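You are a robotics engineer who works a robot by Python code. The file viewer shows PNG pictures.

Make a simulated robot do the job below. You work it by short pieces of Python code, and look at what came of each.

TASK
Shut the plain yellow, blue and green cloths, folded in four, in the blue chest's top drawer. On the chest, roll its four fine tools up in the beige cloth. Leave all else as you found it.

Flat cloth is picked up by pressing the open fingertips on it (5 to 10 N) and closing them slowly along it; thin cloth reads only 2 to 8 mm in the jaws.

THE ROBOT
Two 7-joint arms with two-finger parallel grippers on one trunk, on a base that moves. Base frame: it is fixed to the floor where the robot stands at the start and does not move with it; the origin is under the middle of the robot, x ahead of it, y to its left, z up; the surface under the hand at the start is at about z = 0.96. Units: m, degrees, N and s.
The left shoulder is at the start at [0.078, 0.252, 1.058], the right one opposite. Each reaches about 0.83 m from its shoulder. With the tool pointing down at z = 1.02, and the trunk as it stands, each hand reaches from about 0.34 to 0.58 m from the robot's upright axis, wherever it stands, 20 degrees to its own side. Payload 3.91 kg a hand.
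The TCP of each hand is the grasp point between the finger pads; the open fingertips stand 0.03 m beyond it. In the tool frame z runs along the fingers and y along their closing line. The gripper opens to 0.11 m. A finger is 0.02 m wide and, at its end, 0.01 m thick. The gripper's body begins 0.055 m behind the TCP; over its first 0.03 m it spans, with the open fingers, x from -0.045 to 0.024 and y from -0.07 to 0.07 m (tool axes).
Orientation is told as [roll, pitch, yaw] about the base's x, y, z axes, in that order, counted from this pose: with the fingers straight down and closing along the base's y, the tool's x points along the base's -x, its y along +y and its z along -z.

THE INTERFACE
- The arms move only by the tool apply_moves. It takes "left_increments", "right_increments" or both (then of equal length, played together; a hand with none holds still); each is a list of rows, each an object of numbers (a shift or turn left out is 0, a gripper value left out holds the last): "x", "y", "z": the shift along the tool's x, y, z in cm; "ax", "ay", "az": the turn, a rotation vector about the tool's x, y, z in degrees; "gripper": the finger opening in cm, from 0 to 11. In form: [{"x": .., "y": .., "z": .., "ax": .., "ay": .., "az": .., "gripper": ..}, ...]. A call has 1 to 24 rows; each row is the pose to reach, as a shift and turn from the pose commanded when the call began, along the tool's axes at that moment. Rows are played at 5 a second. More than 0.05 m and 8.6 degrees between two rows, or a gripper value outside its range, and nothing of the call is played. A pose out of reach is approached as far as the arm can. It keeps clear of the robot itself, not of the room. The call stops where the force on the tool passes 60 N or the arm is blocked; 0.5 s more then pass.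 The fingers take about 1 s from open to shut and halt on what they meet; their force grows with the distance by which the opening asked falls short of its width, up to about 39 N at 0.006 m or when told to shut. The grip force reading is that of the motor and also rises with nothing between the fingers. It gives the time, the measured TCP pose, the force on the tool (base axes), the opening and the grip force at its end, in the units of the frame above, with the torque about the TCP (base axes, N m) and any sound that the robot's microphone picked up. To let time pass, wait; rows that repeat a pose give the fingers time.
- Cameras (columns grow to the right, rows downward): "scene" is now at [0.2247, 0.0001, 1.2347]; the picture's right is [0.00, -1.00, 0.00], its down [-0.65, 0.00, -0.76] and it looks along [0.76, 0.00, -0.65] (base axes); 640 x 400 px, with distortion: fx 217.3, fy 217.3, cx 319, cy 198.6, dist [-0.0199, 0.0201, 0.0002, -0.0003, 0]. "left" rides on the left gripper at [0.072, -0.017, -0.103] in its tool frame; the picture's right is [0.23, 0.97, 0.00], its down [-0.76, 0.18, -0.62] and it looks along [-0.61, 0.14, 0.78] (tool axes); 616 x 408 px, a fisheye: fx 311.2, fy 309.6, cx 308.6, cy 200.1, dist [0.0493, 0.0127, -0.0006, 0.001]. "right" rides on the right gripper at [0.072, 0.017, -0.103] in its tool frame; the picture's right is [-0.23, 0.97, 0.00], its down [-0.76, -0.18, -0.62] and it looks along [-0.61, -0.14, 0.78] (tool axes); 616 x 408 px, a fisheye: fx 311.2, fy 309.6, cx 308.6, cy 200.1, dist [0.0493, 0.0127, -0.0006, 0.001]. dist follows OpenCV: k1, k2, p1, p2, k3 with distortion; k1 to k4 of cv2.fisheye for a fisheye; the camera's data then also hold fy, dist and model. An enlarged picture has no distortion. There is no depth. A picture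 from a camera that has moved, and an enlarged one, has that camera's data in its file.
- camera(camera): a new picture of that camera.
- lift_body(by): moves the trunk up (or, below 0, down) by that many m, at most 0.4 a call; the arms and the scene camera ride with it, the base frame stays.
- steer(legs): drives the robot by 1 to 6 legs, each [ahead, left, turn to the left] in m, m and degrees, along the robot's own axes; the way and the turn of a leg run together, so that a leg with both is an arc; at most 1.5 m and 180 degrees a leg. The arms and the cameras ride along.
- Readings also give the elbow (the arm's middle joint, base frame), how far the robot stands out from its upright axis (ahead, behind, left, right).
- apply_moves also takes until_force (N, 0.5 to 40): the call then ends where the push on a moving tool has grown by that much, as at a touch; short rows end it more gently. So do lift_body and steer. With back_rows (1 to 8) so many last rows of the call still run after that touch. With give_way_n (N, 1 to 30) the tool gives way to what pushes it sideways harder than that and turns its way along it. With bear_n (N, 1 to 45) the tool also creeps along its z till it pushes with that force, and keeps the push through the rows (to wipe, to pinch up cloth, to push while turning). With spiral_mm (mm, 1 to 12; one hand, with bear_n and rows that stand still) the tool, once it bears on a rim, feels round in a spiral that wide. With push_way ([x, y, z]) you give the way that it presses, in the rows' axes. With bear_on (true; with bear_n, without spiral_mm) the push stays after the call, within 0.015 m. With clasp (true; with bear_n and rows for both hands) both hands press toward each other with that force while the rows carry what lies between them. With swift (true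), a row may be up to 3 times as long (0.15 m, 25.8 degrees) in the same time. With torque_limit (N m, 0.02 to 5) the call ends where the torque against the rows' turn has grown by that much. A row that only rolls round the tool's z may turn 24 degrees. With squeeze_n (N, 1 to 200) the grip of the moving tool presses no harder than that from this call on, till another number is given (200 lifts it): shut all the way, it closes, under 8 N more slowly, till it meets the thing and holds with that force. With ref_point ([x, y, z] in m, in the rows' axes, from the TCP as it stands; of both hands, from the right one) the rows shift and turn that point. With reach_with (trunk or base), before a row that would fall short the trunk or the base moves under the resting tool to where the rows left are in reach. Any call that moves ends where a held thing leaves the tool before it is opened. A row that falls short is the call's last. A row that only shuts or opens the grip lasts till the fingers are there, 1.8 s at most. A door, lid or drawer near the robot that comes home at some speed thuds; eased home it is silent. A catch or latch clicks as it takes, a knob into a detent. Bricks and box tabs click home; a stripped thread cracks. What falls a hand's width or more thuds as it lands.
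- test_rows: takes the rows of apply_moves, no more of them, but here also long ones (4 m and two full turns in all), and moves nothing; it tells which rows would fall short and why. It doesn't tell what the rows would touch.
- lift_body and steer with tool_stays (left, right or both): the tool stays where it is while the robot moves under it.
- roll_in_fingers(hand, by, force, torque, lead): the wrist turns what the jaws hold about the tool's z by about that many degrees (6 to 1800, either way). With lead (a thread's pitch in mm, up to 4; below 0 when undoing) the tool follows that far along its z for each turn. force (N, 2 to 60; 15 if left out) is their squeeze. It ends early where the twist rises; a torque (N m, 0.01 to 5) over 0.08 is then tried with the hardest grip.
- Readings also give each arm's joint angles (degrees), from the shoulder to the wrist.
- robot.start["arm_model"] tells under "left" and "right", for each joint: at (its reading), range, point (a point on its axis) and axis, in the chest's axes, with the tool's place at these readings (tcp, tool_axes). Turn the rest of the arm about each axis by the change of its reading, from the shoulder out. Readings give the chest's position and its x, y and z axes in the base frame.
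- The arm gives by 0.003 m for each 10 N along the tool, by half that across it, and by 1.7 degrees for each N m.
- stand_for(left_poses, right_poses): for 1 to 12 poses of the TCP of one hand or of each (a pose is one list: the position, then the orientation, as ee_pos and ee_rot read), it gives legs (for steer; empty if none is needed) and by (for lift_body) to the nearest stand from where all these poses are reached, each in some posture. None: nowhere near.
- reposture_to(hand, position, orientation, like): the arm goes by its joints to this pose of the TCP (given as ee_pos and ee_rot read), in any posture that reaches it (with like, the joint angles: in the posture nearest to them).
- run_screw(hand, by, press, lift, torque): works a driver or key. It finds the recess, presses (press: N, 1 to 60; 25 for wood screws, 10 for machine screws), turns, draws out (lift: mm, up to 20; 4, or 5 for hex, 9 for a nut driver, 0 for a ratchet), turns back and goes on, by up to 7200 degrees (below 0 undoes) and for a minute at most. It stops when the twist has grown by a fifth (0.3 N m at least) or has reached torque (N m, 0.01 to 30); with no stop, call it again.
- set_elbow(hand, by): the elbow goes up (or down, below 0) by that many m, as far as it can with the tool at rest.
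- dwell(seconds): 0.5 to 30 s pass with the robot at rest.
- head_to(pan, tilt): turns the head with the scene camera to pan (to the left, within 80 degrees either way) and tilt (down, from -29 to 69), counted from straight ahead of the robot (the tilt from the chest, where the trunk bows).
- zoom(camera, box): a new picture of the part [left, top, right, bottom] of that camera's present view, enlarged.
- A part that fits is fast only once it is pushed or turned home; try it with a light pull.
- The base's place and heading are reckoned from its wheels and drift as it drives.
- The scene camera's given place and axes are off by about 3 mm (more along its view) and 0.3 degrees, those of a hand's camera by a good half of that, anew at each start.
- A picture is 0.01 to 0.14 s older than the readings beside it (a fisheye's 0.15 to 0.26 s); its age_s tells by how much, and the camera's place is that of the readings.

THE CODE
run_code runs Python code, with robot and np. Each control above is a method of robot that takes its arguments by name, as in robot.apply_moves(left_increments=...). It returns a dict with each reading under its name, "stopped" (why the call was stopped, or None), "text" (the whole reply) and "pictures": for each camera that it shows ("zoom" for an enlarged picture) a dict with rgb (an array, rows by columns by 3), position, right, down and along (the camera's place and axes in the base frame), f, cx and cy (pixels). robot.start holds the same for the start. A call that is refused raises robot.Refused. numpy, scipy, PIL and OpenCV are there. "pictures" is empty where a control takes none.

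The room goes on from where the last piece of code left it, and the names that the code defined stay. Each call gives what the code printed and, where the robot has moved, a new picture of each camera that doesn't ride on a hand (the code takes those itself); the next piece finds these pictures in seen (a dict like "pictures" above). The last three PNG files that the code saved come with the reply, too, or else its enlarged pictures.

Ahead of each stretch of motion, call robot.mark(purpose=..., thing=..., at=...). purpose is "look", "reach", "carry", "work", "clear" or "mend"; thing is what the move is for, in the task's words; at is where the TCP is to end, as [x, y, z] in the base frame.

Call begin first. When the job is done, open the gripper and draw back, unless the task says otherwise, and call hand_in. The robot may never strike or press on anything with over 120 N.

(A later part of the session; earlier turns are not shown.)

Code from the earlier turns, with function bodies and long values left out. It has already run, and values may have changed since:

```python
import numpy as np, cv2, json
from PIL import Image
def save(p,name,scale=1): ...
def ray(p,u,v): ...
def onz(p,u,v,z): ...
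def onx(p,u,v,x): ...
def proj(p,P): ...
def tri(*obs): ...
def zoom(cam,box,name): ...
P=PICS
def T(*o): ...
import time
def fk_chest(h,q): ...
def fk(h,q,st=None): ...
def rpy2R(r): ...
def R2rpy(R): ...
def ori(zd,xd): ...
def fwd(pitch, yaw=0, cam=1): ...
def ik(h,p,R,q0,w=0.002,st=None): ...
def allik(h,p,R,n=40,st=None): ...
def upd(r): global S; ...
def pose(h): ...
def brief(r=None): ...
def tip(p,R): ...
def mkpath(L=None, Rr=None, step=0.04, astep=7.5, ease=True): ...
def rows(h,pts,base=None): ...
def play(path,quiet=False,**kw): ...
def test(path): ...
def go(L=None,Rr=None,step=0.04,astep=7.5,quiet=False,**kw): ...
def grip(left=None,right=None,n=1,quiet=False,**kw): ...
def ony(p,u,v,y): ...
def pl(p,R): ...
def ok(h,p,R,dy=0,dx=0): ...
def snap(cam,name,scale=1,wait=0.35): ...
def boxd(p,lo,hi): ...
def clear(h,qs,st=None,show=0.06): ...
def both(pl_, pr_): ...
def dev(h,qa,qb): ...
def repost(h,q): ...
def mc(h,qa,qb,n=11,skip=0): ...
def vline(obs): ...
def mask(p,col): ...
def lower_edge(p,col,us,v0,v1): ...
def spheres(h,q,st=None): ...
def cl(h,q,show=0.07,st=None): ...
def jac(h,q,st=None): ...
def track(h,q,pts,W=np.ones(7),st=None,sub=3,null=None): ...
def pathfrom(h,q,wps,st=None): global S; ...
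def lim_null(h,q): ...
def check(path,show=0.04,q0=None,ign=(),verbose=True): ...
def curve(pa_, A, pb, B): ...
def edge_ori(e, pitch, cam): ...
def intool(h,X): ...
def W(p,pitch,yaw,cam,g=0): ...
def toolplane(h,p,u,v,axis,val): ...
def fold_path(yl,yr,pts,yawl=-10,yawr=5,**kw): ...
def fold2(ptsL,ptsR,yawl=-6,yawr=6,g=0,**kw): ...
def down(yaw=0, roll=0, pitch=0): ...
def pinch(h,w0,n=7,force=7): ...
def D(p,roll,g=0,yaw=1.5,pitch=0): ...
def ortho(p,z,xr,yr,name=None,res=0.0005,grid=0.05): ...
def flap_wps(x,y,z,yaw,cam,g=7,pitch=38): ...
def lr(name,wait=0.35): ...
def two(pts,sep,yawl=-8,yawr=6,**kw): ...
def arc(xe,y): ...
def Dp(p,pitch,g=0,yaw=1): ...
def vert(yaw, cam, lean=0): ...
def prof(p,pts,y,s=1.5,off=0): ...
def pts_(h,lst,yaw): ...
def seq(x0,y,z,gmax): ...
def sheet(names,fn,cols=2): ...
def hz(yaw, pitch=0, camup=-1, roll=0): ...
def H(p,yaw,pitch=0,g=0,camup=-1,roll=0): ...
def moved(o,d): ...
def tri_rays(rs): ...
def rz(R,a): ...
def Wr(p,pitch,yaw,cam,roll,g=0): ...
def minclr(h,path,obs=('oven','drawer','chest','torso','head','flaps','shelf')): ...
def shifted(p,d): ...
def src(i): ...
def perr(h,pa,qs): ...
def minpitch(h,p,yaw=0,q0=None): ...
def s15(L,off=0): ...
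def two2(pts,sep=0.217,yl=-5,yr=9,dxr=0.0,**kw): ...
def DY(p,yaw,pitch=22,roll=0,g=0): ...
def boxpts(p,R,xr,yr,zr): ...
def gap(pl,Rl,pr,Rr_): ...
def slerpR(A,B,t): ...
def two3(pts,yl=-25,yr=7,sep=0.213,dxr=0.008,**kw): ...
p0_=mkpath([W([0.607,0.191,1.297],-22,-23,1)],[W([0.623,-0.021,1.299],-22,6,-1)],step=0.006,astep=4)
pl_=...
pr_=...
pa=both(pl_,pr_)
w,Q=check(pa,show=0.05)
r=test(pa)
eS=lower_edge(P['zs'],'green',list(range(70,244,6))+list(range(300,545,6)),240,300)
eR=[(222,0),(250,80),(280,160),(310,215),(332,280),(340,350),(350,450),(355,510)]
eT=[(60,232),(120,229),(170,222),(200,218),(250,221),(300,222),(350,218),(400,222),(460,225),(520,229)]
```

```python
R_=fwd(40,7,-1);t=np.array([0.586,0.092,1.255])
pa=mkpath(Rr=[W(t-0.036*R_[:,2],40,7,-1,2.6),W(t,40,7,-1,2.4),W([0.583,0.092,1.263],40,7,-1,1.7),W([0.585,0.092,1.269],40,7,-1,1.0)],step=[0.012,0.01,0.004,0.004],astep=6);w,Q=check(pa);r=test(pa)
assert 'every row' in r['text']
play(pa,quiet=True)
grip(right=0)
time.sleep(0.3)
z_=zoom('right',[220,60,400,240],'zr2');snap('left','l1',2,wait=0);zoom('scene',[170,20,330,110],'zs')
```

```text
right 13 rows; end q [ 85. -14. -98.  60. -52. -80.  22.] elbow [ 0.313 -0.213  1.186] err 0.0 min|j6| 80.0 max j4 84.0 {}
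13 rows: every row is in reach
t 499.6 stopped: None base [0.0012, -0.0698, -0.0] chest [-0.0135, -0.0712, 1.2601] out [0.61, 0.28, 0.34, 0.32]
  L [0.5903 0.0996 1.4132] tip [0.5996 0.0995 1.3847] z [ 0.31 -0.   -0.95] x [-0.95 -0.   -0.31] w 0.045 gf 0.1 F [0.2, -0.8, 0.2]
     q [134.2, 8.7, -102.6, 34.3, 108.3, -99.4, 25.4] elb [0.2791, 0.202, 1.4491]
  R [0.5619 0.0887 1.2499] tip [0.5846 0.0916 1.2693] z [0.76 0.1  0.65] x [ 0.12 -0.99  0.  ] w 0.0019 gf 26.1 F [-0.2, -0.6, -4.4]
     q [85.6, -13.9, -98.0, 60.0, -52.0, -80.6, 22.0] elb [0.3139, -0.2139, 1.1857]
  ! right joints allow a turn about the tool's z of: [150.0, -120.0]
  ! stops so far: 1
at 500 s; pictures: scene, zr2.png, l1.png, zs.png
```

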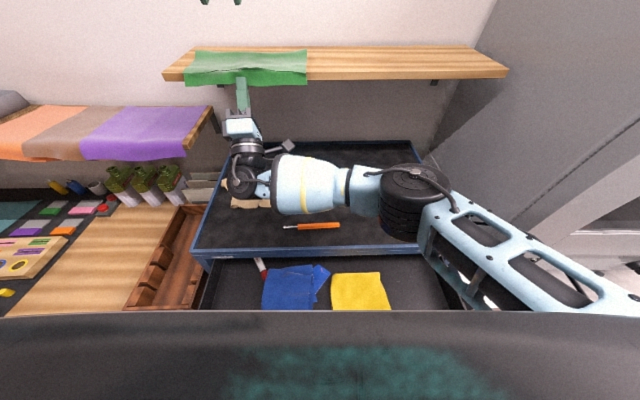

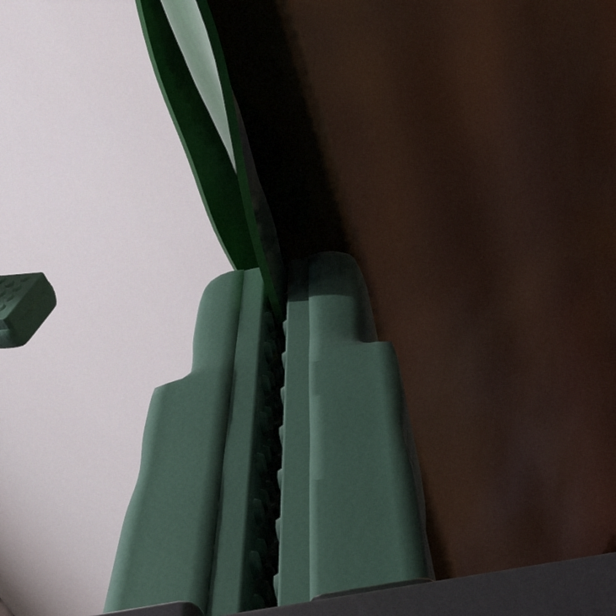

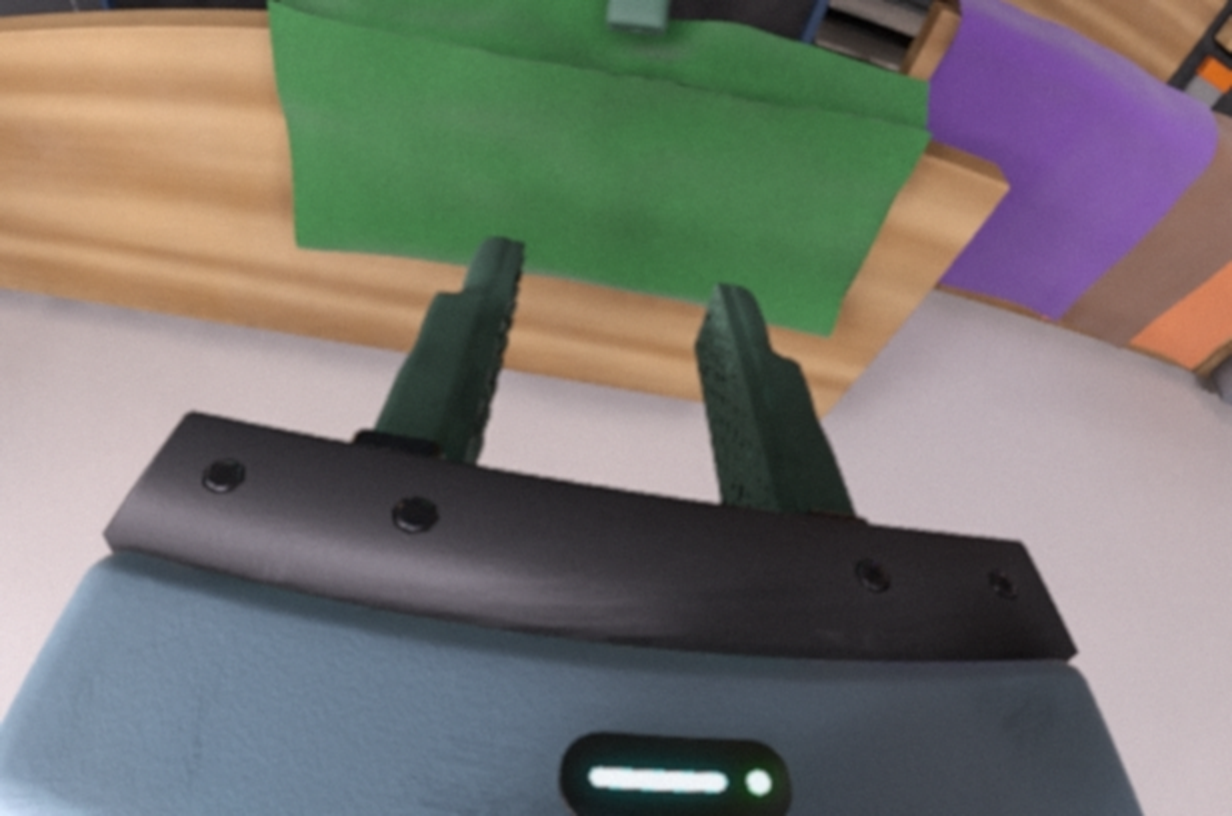

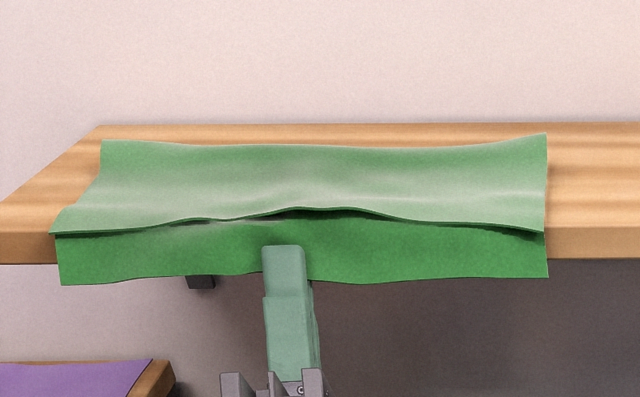

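```python
pr_=mkpath(Rr=[W([0.573,0.092,1.286],26,7,-1),W([0.574,0.092,1.318],12,7,-1)],step=0.008,astep=5)
pl_=mkpath(L=[DY([0.622,0.093,1.36],0,17,0,5.0),DY([0.632,0.093,1.33],0,15,0,5.0)],step=0.012)
pa=both(pl_,pr_);w,Q=check(pa,show=0.05);r=test(pa);print(min(gap(a[0],a[1],b[0],b[1]) for a,b in zip(pa['left'],pa['right'])))
assert 'every row' in r['text']
robot.mark(purpose='work',thing='the green cloth',at=pr_['right'][-1][0].tolist())
play(pa)
lr('h7',wait=0.4);zoom('left',[200,0,460,150],'zl')
```

```text
left 10 rows; end q [ 126.   -1. -104.   16.  107.  -99.   16.] elbow [0.302 0.149 1.409] err 0.0 min|j6| 99.0 max j4 33.0 {}
right 10 rows; end q [ 92. -10. -81.  81. -19. -81.  -8.] elbow [ 0.328 -0.238  1.227] err 0.0 min|j6| 80.0 max j4 81.0 {}
  hands (0.045, 'fing', 'fing', 9)
10 rows: every row is in reach
0.0626
t 502.2 stopped: None base [0.0012, -0.0698, -0.0] chest [-0.0135, -0.0715, 1.2602] out [0.65, 0.28, 0.31, 0.32]
  L [0.624  0.0929 1.359 ] tip [0.6319 0.093  1.3301] z [ 0.26  0.   -0.96] x [-0.96  0.01 -0.26] w 0.0508 gf 0.0 F [0.3, -0.7, 0.4]
     q [126.4, 0.5, -102.4, 17.8, 105.6, -98.9, 16.8] elb [0.302, 0.154, 1.41]
  R [0.5449 0.0882 1.3115] tip [0.574  0.0917 1.3179] z [0.97 0.12 0.21] x [ 0.12 -0.99  0.  ] w 0.0019 gf 25.7 F [1.2, -1.0, -3.6]
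     q [91.6, -9.7, -80.8, 80.8, -18.9, -80.9, -7.3] elb [0.328, -0.2371, 1.2269]
  ! left joints allow a turn about the tool's z of: [190.0, -160.0]
  ! right joints allow a turn about the tool's z of: [90.0, -130.0]
  ! stops so far: 1
at 502 s; pictures: scene, lrh7.png, zl.png
```

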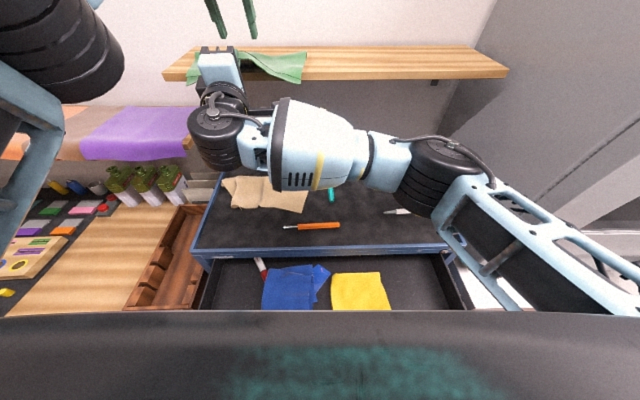

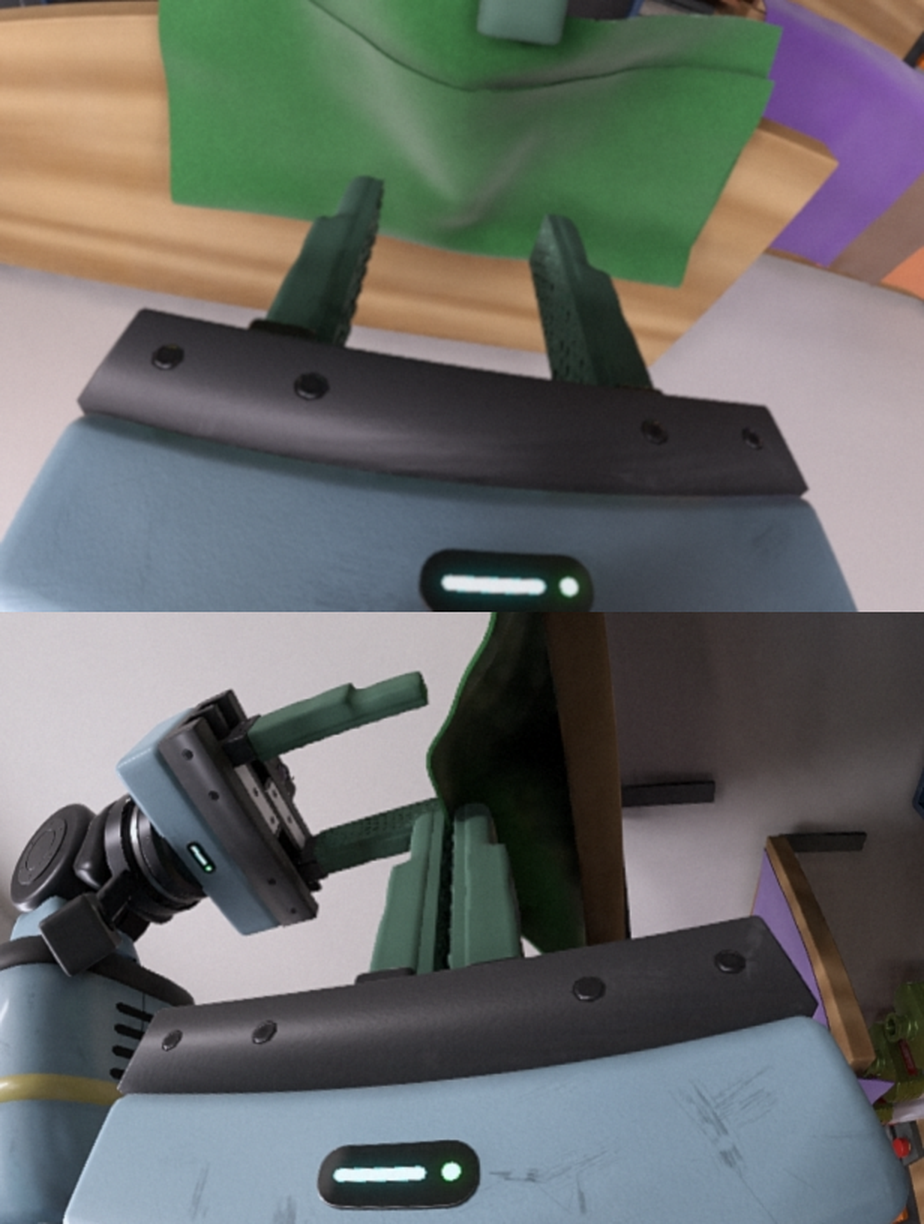

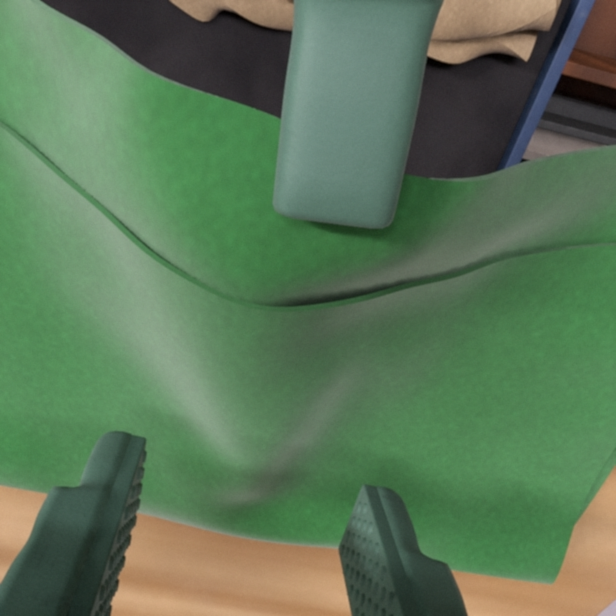

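```python
pa=both(mkpath(L=[DY([0.631,0.090,1.298],0,14,0,5.0)],step=0.009),mkpath(Rr=[W([0.577,0.091,1.318],12,7,-1)]));r=test(pa)
assert 'every row' in r['text']
play(pa,quiet=True)
go(L=[DY([0.631,0.090,1.274],0,14,0,5.0)],step=0.005,until_force=3)
lr('h8',wait=0.3)
```

```text
5 rows: every row is in reach
ENDED EARLY stopped in row 6 (left hand): the force on the tool changed by as much as was asked; the commanded pose now lies on the row's line, as far along as the tool got 0.00740585543183936
t 505.4 stopped: stopped in row 6 (left hand): the force on the tool changed by as much as was asked; the commanded pose now lies on the row's line, as far along as the tool got base [0.0012, -0.0698, -0.0] chest [-0.0142, -0.071, 1.2602] out [0.65, 0.28, 0.35, 0.32]
  L [0.6241 0.0897 1.3105] tip [0.6314 0.0899 1.2814] z [ 0.24  0.01 -0.97] x [-0.97  0.   -0.24] w 0.0512 gf 0.1 F [0.2, -0.6, 1.1]
     q [124.8, 8.5, -104.9, 36.6, 107.7, -92.9, 26.9] elb [0.3061, 0.2021, 1.402]
  R [0.5472 0.0874 1.3117] tip [0.5764 0.0909 1.3178] z [0.97 0.12 0.2 ] x [ 0.12 -0.99 -0.  ] w 0.0019 gf 26.3 F [0.8, -0.4, -3.6]
     q [91.6, -9.7, -80.5, 80.5, -18.4, -80.5, -7.5] elb [0.3281, -0.2381, 1.2269]
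  ! left joints allow a turn about the tool's z of: [200.0, -150.0]
  ! stops so far: 1
  ! stopped in row 6 (left hand): the force on the tool changed by as much as was asked; the commanded pose now lies on the row's line, as far along as the tool got
at 505 s; pictures: scene, lrh8.png
```

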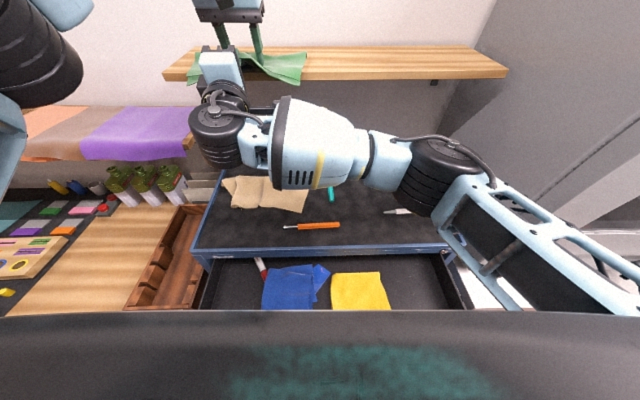

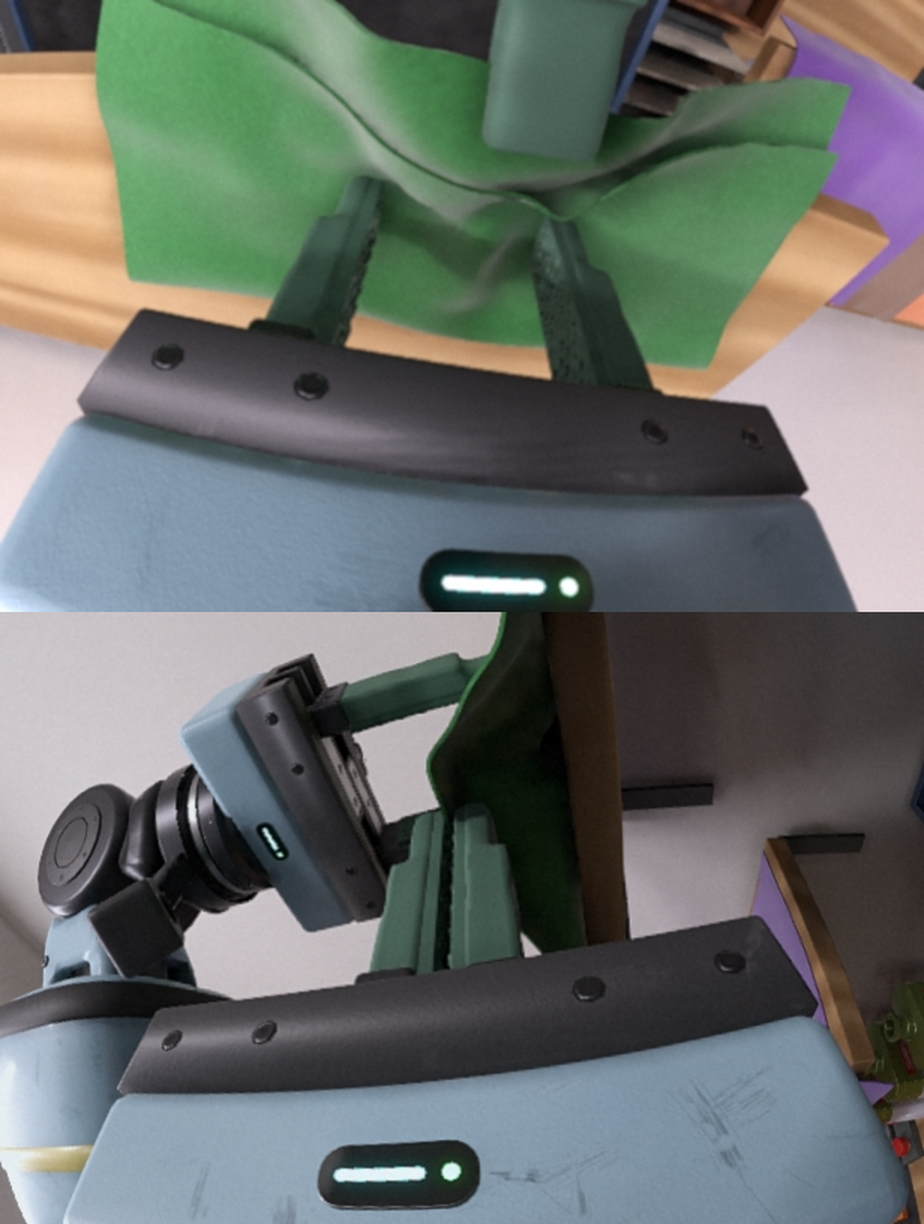

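```python
pL,RL=pose('left');pR,RR=pose('right');n=8
pa={'left':[(pL+[0,0,-0.0008],RL,float(g)) for g in np.linspace(5,0,n+1)[1:]],'right':[(pR+np.array([-0.001,0,0.011])*(i+1)/n,RR,0) for i in range(n)]}
play(pa)
grip(left=0)
lr('h9',wait=0.3)
z_=zoom('right',[270,40,420,240],'zr2')
im=(np.clip(z_['rgb']/255.,0,1)**0.5*255).astype(np.uint8);Image.fromarray(im).save('zr2.png')
```

```text
t 507.4 stopped: None base [0.0012, -0.0698, -0.0] chest [-0.0143, -0.0712, 1.2602] out [0.65, 0.28, 0.35, 0.32]
  L [0.6234 0.0894 1.3115] tip [0.6307 0.0894 1.2824] z [ 0.24  0.   -0.97] x [-0.97  0.   -0.24] w 0.0093 gf 38.9 F [-0.6, -0.7, 5.2]
     q [124.8, 8.7, -104.5, 37.0, 107.5, -92.9, 27.0] elb [0.306, 0.2028, 1.402]
  R [0.5465 0.0869 1.3221] tip [0.5757 0.0904 1.3281] z [0.97 0.12 0.2 ] x [ 0.12 -0.99 -0.  ] w 0.0022 gf 26.3 F [2.2, -0.9, -5.4]
     q [92.4, -9.8, -79.5, 80.6, -17.4, -80.5, -8.5] elb [0.3281, -0.2381, 1.2317]
  ! left joints allow a turn about the tool's z of: [200.0, -150.0]
  ! right joints allow a turn about the tool's z of: [90.0, -130.0]
  ! stops so far: 1
t 507.7 stopped: None base [0.0012, -0.0698, -0.0] chest [-0.0142, -0.0711, 1.2602] out [0.65, 0.28, 0.35, 0.32]
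  L [0.6235 0.0894 1.3115] tip [0.6308 0.0894 1.2824] z [ 0.24  0.   -0.97] x [-0.97  0.   -0.24] w 0.0093 gf 39.0 F [-0.8, -0.7, 5.0]
     q [124.8, 8.8, -104.5, 37.0, 107.5, -92.9, 27.0] elb [0.306, 0.2028, 1.402]
  R [0.5469 0.0869 1.3225] tip [0.5761 0.0904 1.3285] z [0.97 0.12 0.2 ] x [ 0.12 -0.99 -0.  ] w 0.0022 gf 26.5 F [2.5, -0.9, -5.3]
     q [92.4, -9.8, -79.5, 80.5, -17.4, -80.5, -8.6] elb [0.3281, -0.2379, 1.233]
  ! left joints allow a turn about the tool's z of: [200.0, -150.0]
  ! stops so far: 1
at 508 s; pictures: scene, lrh9.png, zr2.png
```

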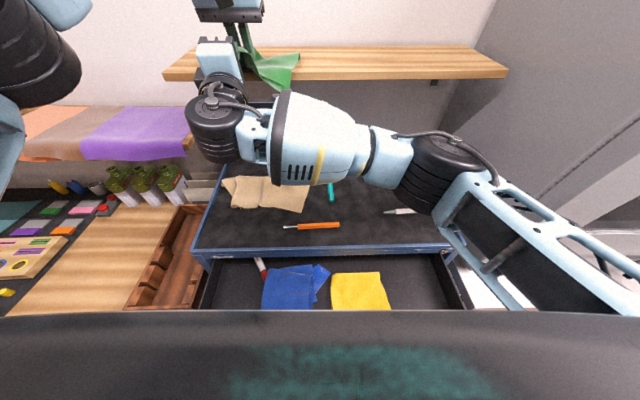

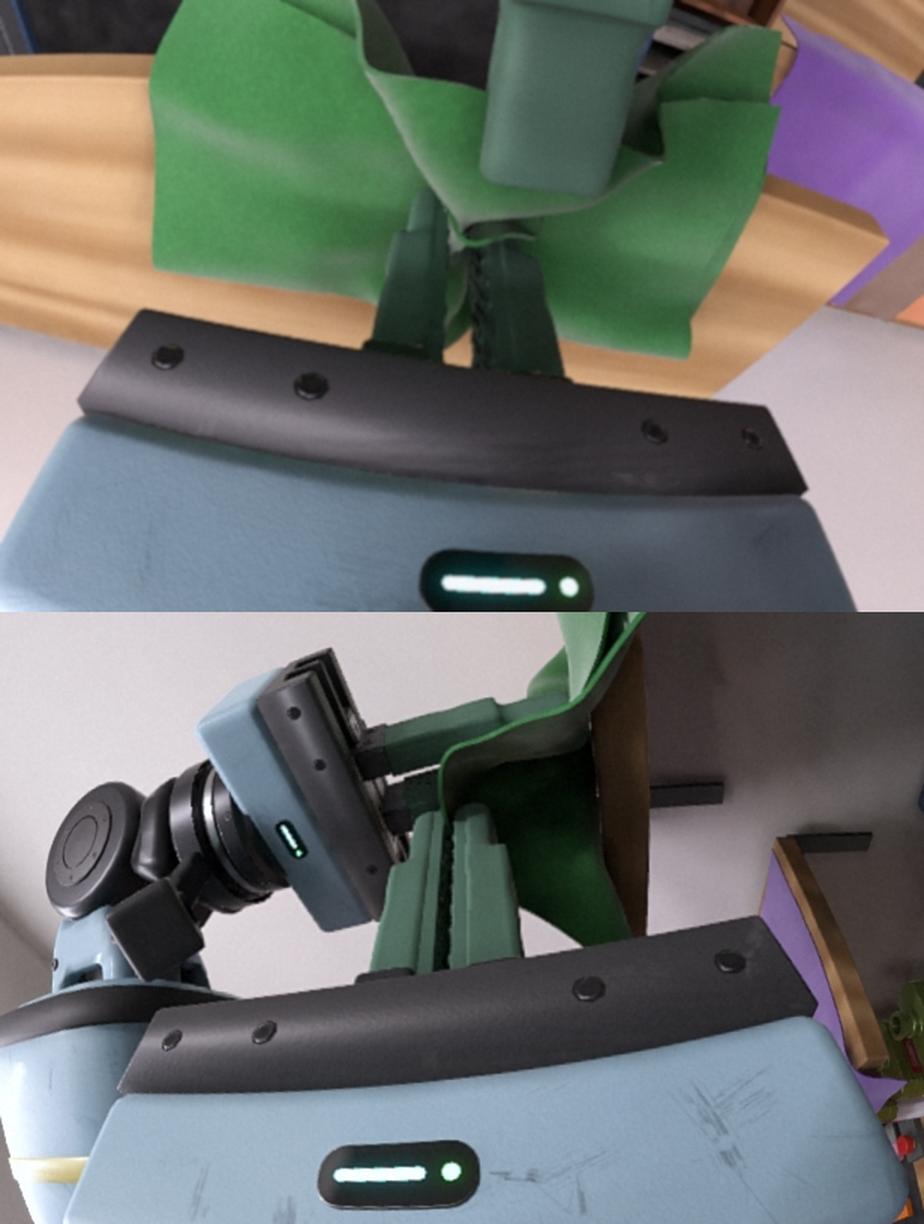

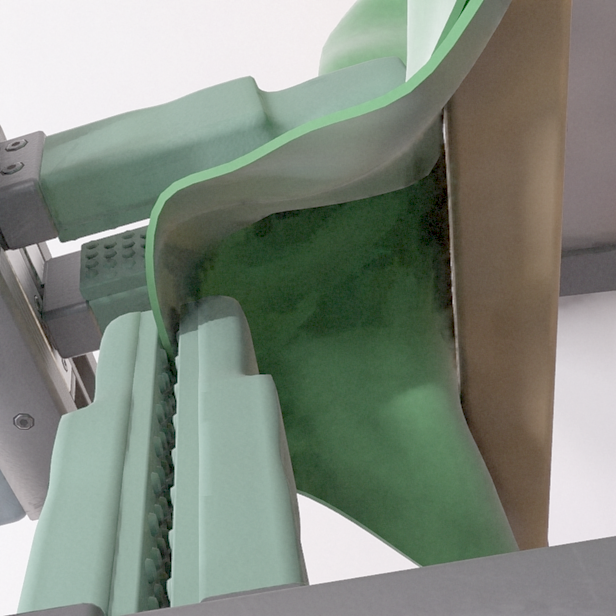

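```python
pa=both(mkpath(L=[DY([0.628,0.0895,1.305],0,15,0,0)],step=0.007),mkpath(Rr=[W([0.572,0.090,1.342],12,7,-1)]));r=test(pa)
assert 'every row' in r['text']
play(pa)
lr('h9',wait=0.3)
z_=zoom('right',[270,40,420,240],'zr2')
im=(np.clip(z_['rgb']/255.,0,1)**0.5*255).astype(np.uint8);Image.fromarray(im).save('zr2.png');zoom('left',[250,90,380,220],'zl')
```

```text
5 rows: every row is in reach
t 509.0 stopped: None base [0.0012, -0.0698, -0.0] chest [-0.0142, -0.071, 1.2602] out [0.65, 0.28, 0.34, 0.32]
  L [0.6207 0.0901 1.3322] tip [0.6283 0.0901 1.3032] z [ 0.25  0.   -0.97] x [-0.97  0.   -0.25] w 0.0031 gf 38.8 F [0.0, -0.9, 0.2]
     q [126.1, 7.6, -103.6, 34.1, 107.1, -94.8, 25.5] elb [0.303, 0.196, 1.4101]
  R [0.5416 0.0874 1.3363] tip [0.5707 0.091  1.3427] z [0.97 0.12 0.21] x [ 0.12 -0.99  0.  ] w 0.0019 gf 25.7 F [0.9, -1.1, -3.7]
     q [93.4, -9.8, -78.6, 81.3, -17.1, -81.0, -9.6] elb [0.328, -0.237, 1.2391]
  ! left joints allow a turn about the tool's z of: [190.0, -150.0]
  ! right joints allow a turn about the tool's z of: [80.0, -130.0]
  ! stops so far: 1
at 509 s; pictures: scene, lrh9.png, zr2.png, zl.png
```

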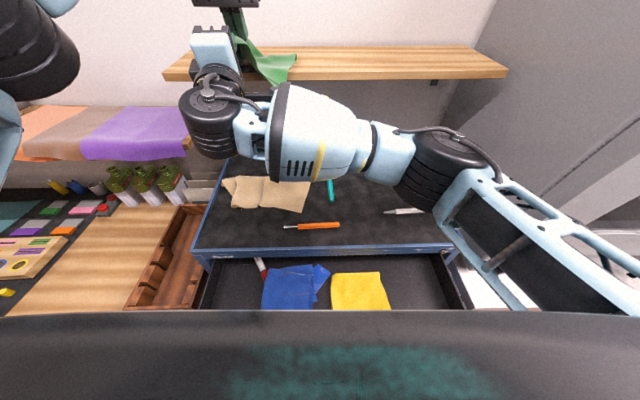

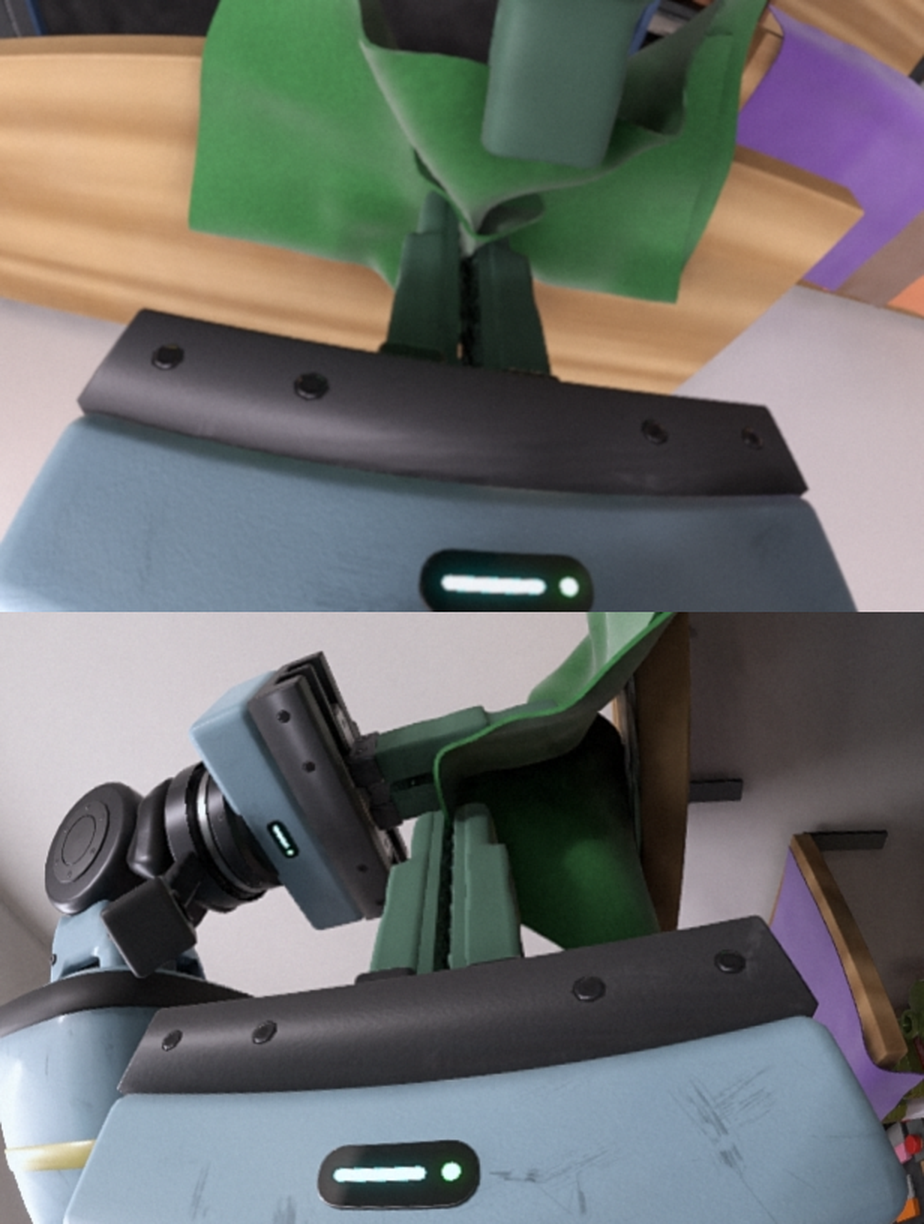

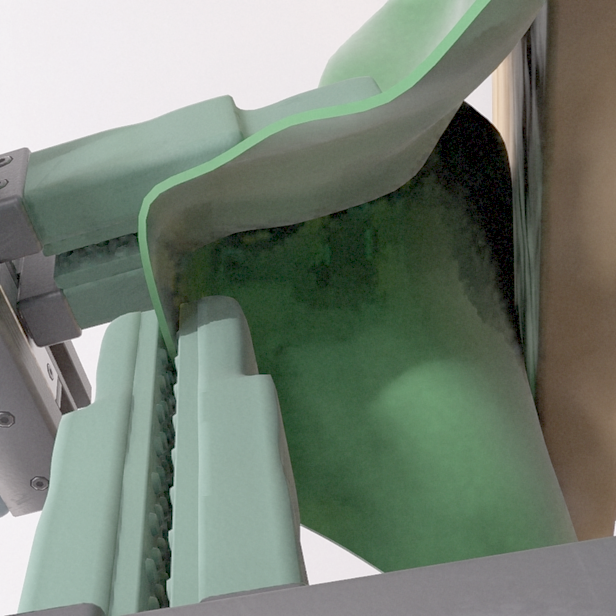

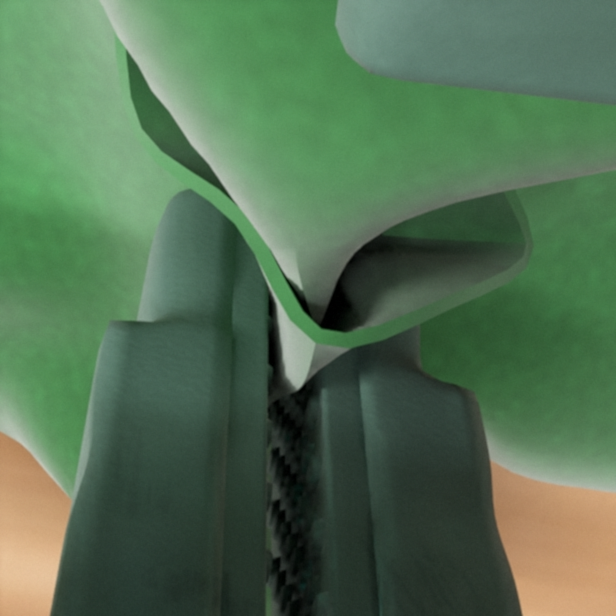

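```python
pa=mkpath([DY([0.617,0.09,1.35],0,17),DY([0.597,0.09,1.39],0,17),DY([0.565,0.088,1.415],0,16)],
          [W([0.560,0.090,1.383],12,7,-1),W([0.540,0.090,1.418],12,7,-1),W([0.508,0.088,1.441],12,7,-1)],step=0.012,astep=5)
w,Q=check(pa,show=0.05);r=test(pa);print(min(gap(a[0],a[1],b[0],b[1]) for a,b in zip(pa['left'],pa['right'])))
assert 'every row' in r['text']
play(pa)
lr('h10',wait=0.5);zoom('scene',[160,0,330,110],'zs')
```

```text
left 13 rows; end q [ 138.    8. -102.   36.  110. -105.   28.] elbow [0.265 0.201 1.467] err 0.0 min|j6| 95.0 max j4 36.0 {}
right 13 rows; end q [103. -11. -71.  89.  -8. -91. -19.] elbow [ 0.324 -0.229  1.297] err 0.0 min|j6| 81.0 max j4 89.0 {}
  hands (0.019, 'fore', 'body', 8)
13 rows: every row is in reach
0.0232
t 512.0 stopped: None base [0.0012, -0.0698, -0.0] chest [-0.015, -0.071, 1.2605] out [0.58, 0.28, 0.34, 0.32]
  L [0.5567 0.0872 1.4434] tip [0.5651 0.0872 1.4146] z [ 0.28  0.   -0.96] x [-0.96  0.   -0.28] w 0.0034 gf 38.4 F [0.0, -0.5, -0.1]
     q [137.4, 8.6, -101.2, 36.5, 109.9, -104.3, 28.1] elb [0.265, 0.2021, 1.467]
  R [0.4797 0.084  1.4345] tip [0.5088 0.0876 1.4406] z [0.97 0.12 0.2 ] x [ 0.12 -0.99  0.  ] w 0.0019 gf 25.4 F [0.6, -1.0, -3.0]
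     q [102.0, -11.6, -70.0, 88.5, -8.6, -90.3, -19.8] elb [0.3239, -0.229, 1.293]
  ! left joints allow a turn about the tool's z of: [200.0, -150.0]
  ! right joints allow a turn about the tool's z of: [50.0, -140.0]
  ! stops so far: 1
at 514 s; pictures: scene, lrh10.png, zs.png
```

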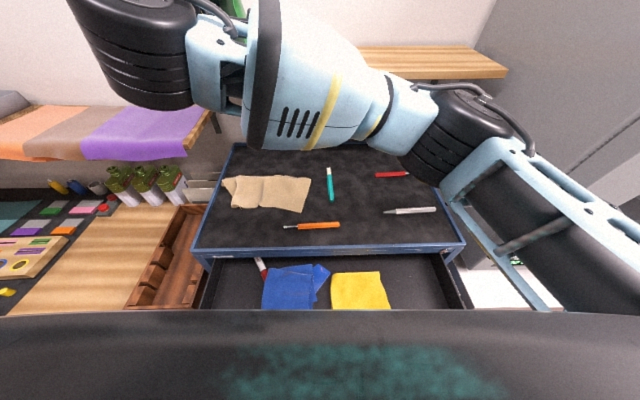

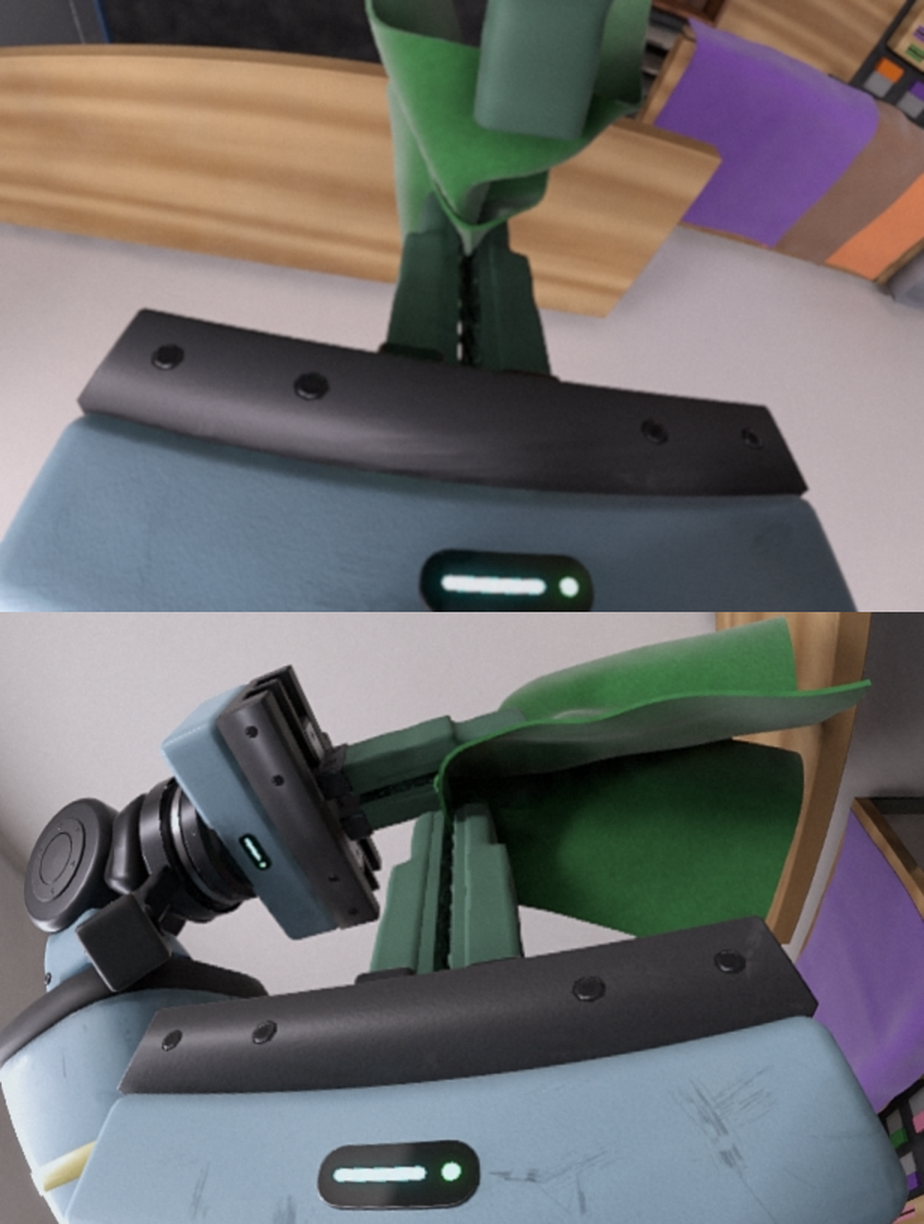

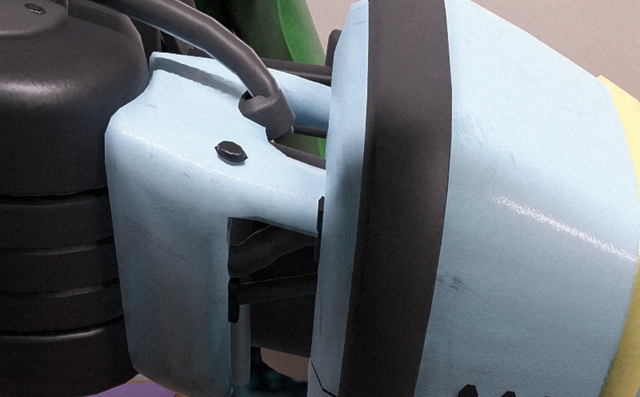

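```python
robot.mark(purpose='clear',thing='the green cloth',at=W([0.645,-0.245,1.49],-20,-3,-1)[0].tolist())
pr_=mkpath(Rr=[W([0.478,0.082,1.434],12,8,-1,1.8),W([0.475,0.03,1.41],8,16,-1,2.5),W([0.50,-0.04,1.39],0,28,-1,3)],step=[0.012,0.02,0.025],astep=6)
w,Q=check(pr_,show=0.05);r=test(pr_);print(min(gap(*pose('left'),b[0],b[1]) for b in pr_['right']))
assert 'every row' in r['text']
grip(right=1.6,quiet=True)
pr_['right']=[(p,R,max(g,1.6)) for p,R,g in pr_['right']]
play(pr_)
lr('h11',wait=0.6);zoom('scene',[150,0,330,110],'zs')
```

```text
right 10 rows; end q [ 91.  20. -58. 120.  19. -75. -30.] elbow [ 0.326 -0.412  1.239] err 0.0 min|j6| 75.0 max j4 120.0 {'oven': (0.04, 'upper', 9)}
  hands (0.027, 'fore', 'body', 0)
10 rows: every row is in reach
0.0349
t 516.7 stopped: None base [0.0012, -0.0698, -0.0] chest [-0.0141, -0.071, 1.2602] out [0.58, 0.28, 0.34, 0.41]
  L [0.5572 0.0877 1.4432] tip [0.5656 0.0877 1.4144] z [ 0.28  0.   -0.96] x [-0.96  0.   -0.28] w 0.0034 gf 39.1 F [0.2, -0.5, -0.1]
     q [137.6, 8.7, -101.1, 36.5, 109.9, -104.4, 28.2] elb [0.266, 0.2019, 1.4673]
  R [ 0.4729 -0.0543  1.3902] tip [ 0.4994 -0.0402  1.3903] z [0.88 0.47 0.  ] x [ 0.47 -0.88 -0.  ] w 0.031 gf 0.1 F [0.0, -1.2, -3.0]
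     q [91.1, 19.5, -57.7, 119.9, 18.3, -75.2, -30.0] elb [0.328, -0.4099, 1.2349]
  ! right joints allow a turn about the tool's z of: [120.0, -230.0]
  ! stops so far: 1
at 518 s; pictures: scene, lrh11.png, zs.png
```

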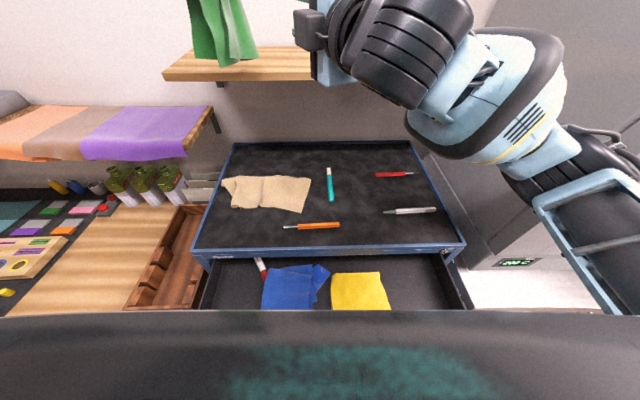

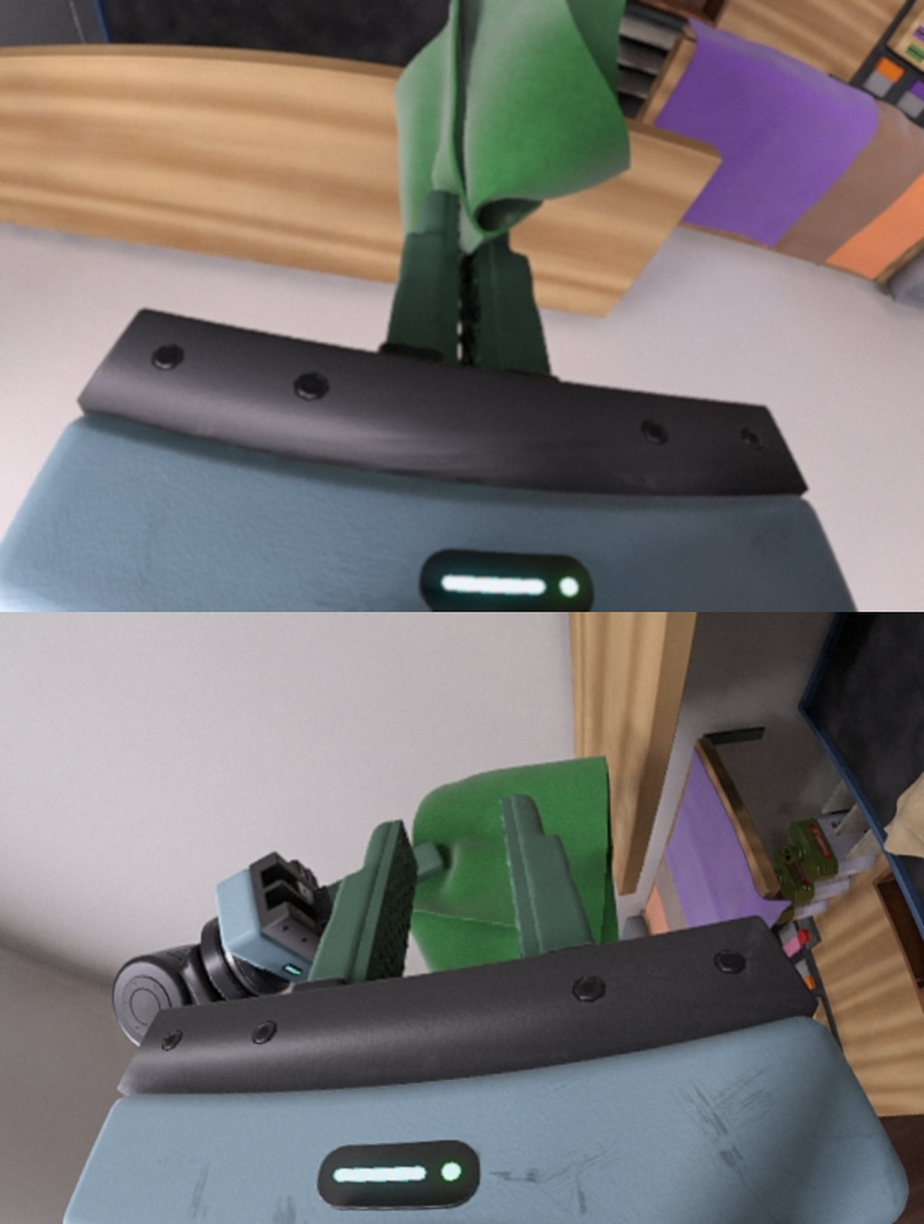

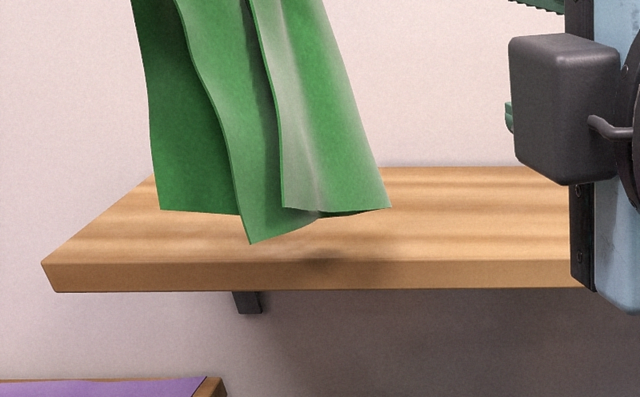

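```python
zoom('right',[250,80,440,260],'zr');zoom('left',[240,0,440,120],'zl')
print('far bottom right',T(('rh11',606,757-612,1.5),('zs',390,208,1)))
print('outer front right',T(('rh11',603,937-612,1.5),('zs',283,206,1)))
for x in (0.49,0.51,0.53): print(x,onx(P['zs'],250,244,x).round(3),onx(P['zs'],160,210,x).round(3))
```

```text
far bottom right (array([0.5941, 0.0487, 1.3088]), [0.0033, 0.0033])
outer front right (array([0.4936, 0.0728, 1.3353]), [0.0023, 0.0023])
0.49 [0.49  0.091 1.319] [0.49  0.127 1.332]
0.51 [0.51  0.1   1.313] [0.51  0.137 1.327]
0.53 [0.53  0.108 1.307] [0.53  0.147 1.322]
at 518 s; pictures: zr.png, zl.png
```

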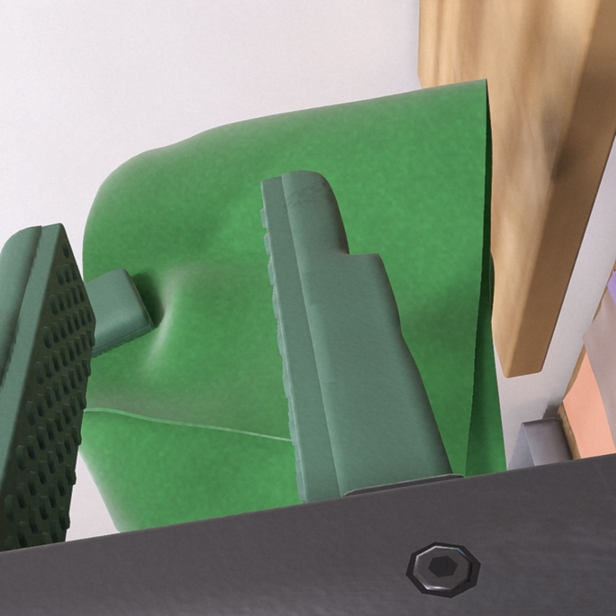

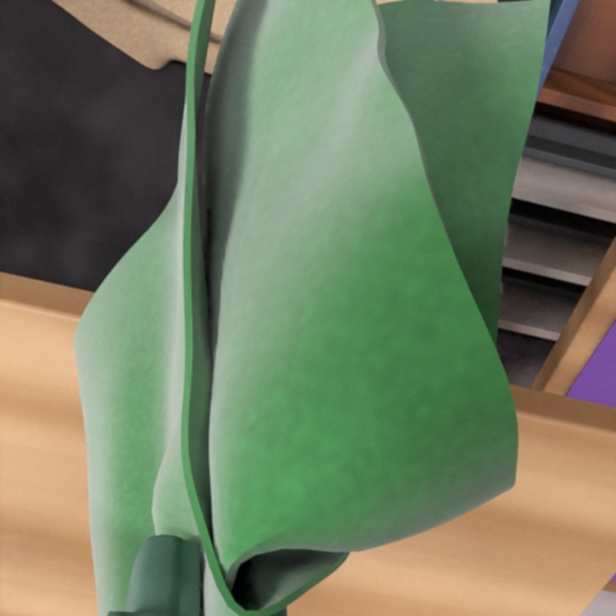

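```python
pr_=mkpath(Rr=[W([0.575,-0.13,1.43],-10,10,-1,3.5),W([0.645,-0.245,1.49],-20,-3,-1,4)],step=0.04)
pl_=mkpath(L=[DY([0.535,0.085,1.41],-3,22)],step=0.02)
pa=both(pl_,pr_);w,Q=check(pa,show=0.05);r=test(pa)
tr=[DY([0.50,0.01,1.32],-28,25),DY([0.46,-0.16,1.19],-62,25),DY([0.415,-0.325,1.105],-89,25)]
cb=[DY([0.395,-0.328,1.075],-89,25),DY([0.345,-0.328,1.03],-89,25,-4),DY([0.305,-0.328,0.965],-89,24,-9),DY([0.281,-0.328,0.912],-89,23,-10),DY([0.258,-0.328,0.894],-89,22,-4),DY([0.238,-0.328,0.878],-89,22,5)]
ptsL=pathfrom('left',Q['left'],tr+cb)
check({'left':ptsL},q0=Q,show=0.05)
qs=track('left',Q['left'],ptsL,sub=2,null=lim_null)
def bodyclr(p,R):
    A=np.vstack([boxpts(p,R,(-0.045,0.024),(-0.07,0.07),(-0.115,-0.055)),boxpts(p,R,(0.05,0.097),(-0.04,0.006),(-0.135,-0.095))])
    B={'front':([0.10,-0.45,0.8],[0.19,0.25,0.935]),'rwall':([0.1,-0.42,0.8],[0.4,-0.39,0.93]),'chest':([0.362,-0.44,0.935],[0.8,0.25,0.972])}
    return {k:round(float(min(boxd(a,*b) for a in A)),3) for k,b in B.items()}
for q,pt in list(zip(qs,ptsL))[-10:]: print(q.round(),(pt[0]+0.03*pt[1][:,2]).round(3),bodyclr(pt[0],pt[1]))
```

```text
left 8 rows; end q [ 141.   20. -100.   62.  110.  -97.   39.] elbow [0.243 0.269 1.476] err 0.0 min|j6| 97.0 max j4 62.0 {}
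right 8 rows; end q [111.  20. -52.  77.  36. -88. -49.] elbow [ 0.313 -0.417  1.351] err 0.0 min|j6| 77.0 max j4 118.0 {'oven': (0.032, 'upper', 4)}
8 rows: every row is in reach
left 23 rows; end q [  88.  -21. -114.   82.   82.  -46.   19.] elbow [0.301 0.038 1.196] err 0.0164 min|j6| 46.0 max j4 92.0 {'chest': (0.018, 'body', 20), 'drawer': (0.008, 'body', 22)}
[107. -16. -93.  61. 106. -65. -13.] [ 0.418 -0.324  1.11 ] {'front': 0.287, 'rwall': 0.275, 'chest': 0.205}
[105. -16. -96.  65. 104. -61. -10.] [ 0.398 -0.328  1.079] {'front': 0.252, 'rwall': 0.246, 'chest': 0.174}
[105. -15. -99.  74.  99. -56.  -2.] [ 0.37  -0.328  1.053] {'front': 0.211, 'rwall': 0.22, 'chest': 0.148}
[ 106.  -15. -103.   81.   93.  -52.    7.] [ 0.343 -0.328  1.027] {'front': 0.172, 'rwall': 0.194, 'chest': 0.123}
[ 105.  -17. -108.   85.   86.  -49.   16.] [ 0.321 -0.328  0.995] {'front': 0.13, 'rwall': 0.161, 'chest': 0.096}
[ 104.  -20. -112.   87.   78.  -47.   24.] [ 0.303 -0.328  0.961] {'front': 0.088, 'rwall': 0.127, 'chest': 0.067}
[ 100.  -21. -116.   87.   72.  -46.   29.] [ 0.288 -0.328  0.924] {'front': 0.047, 'rwall': 0.093, 'chest': 0.036}
[  95.  -21. -116.   85.   73.  -46.   28.] [ 0.263 -0.328  0.898] {'front': 0.025, 'rwall': 0.076, 'chest': 0.037}
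[  91.  -21. -115.   83.   79.  -46.   22.] [ 0.244 -0.328  0.883] {'front': 0.019, 'rwall': 0.071, 'chest': 0.046}
[  88.  -21. -114.   82.   82.  -46.   19.] [ 0.238 -0.328  0.878] {'front': 0.018, 'rwall': 0.065, 'chest': 0.046}
at 518 s; pictures: scene
```

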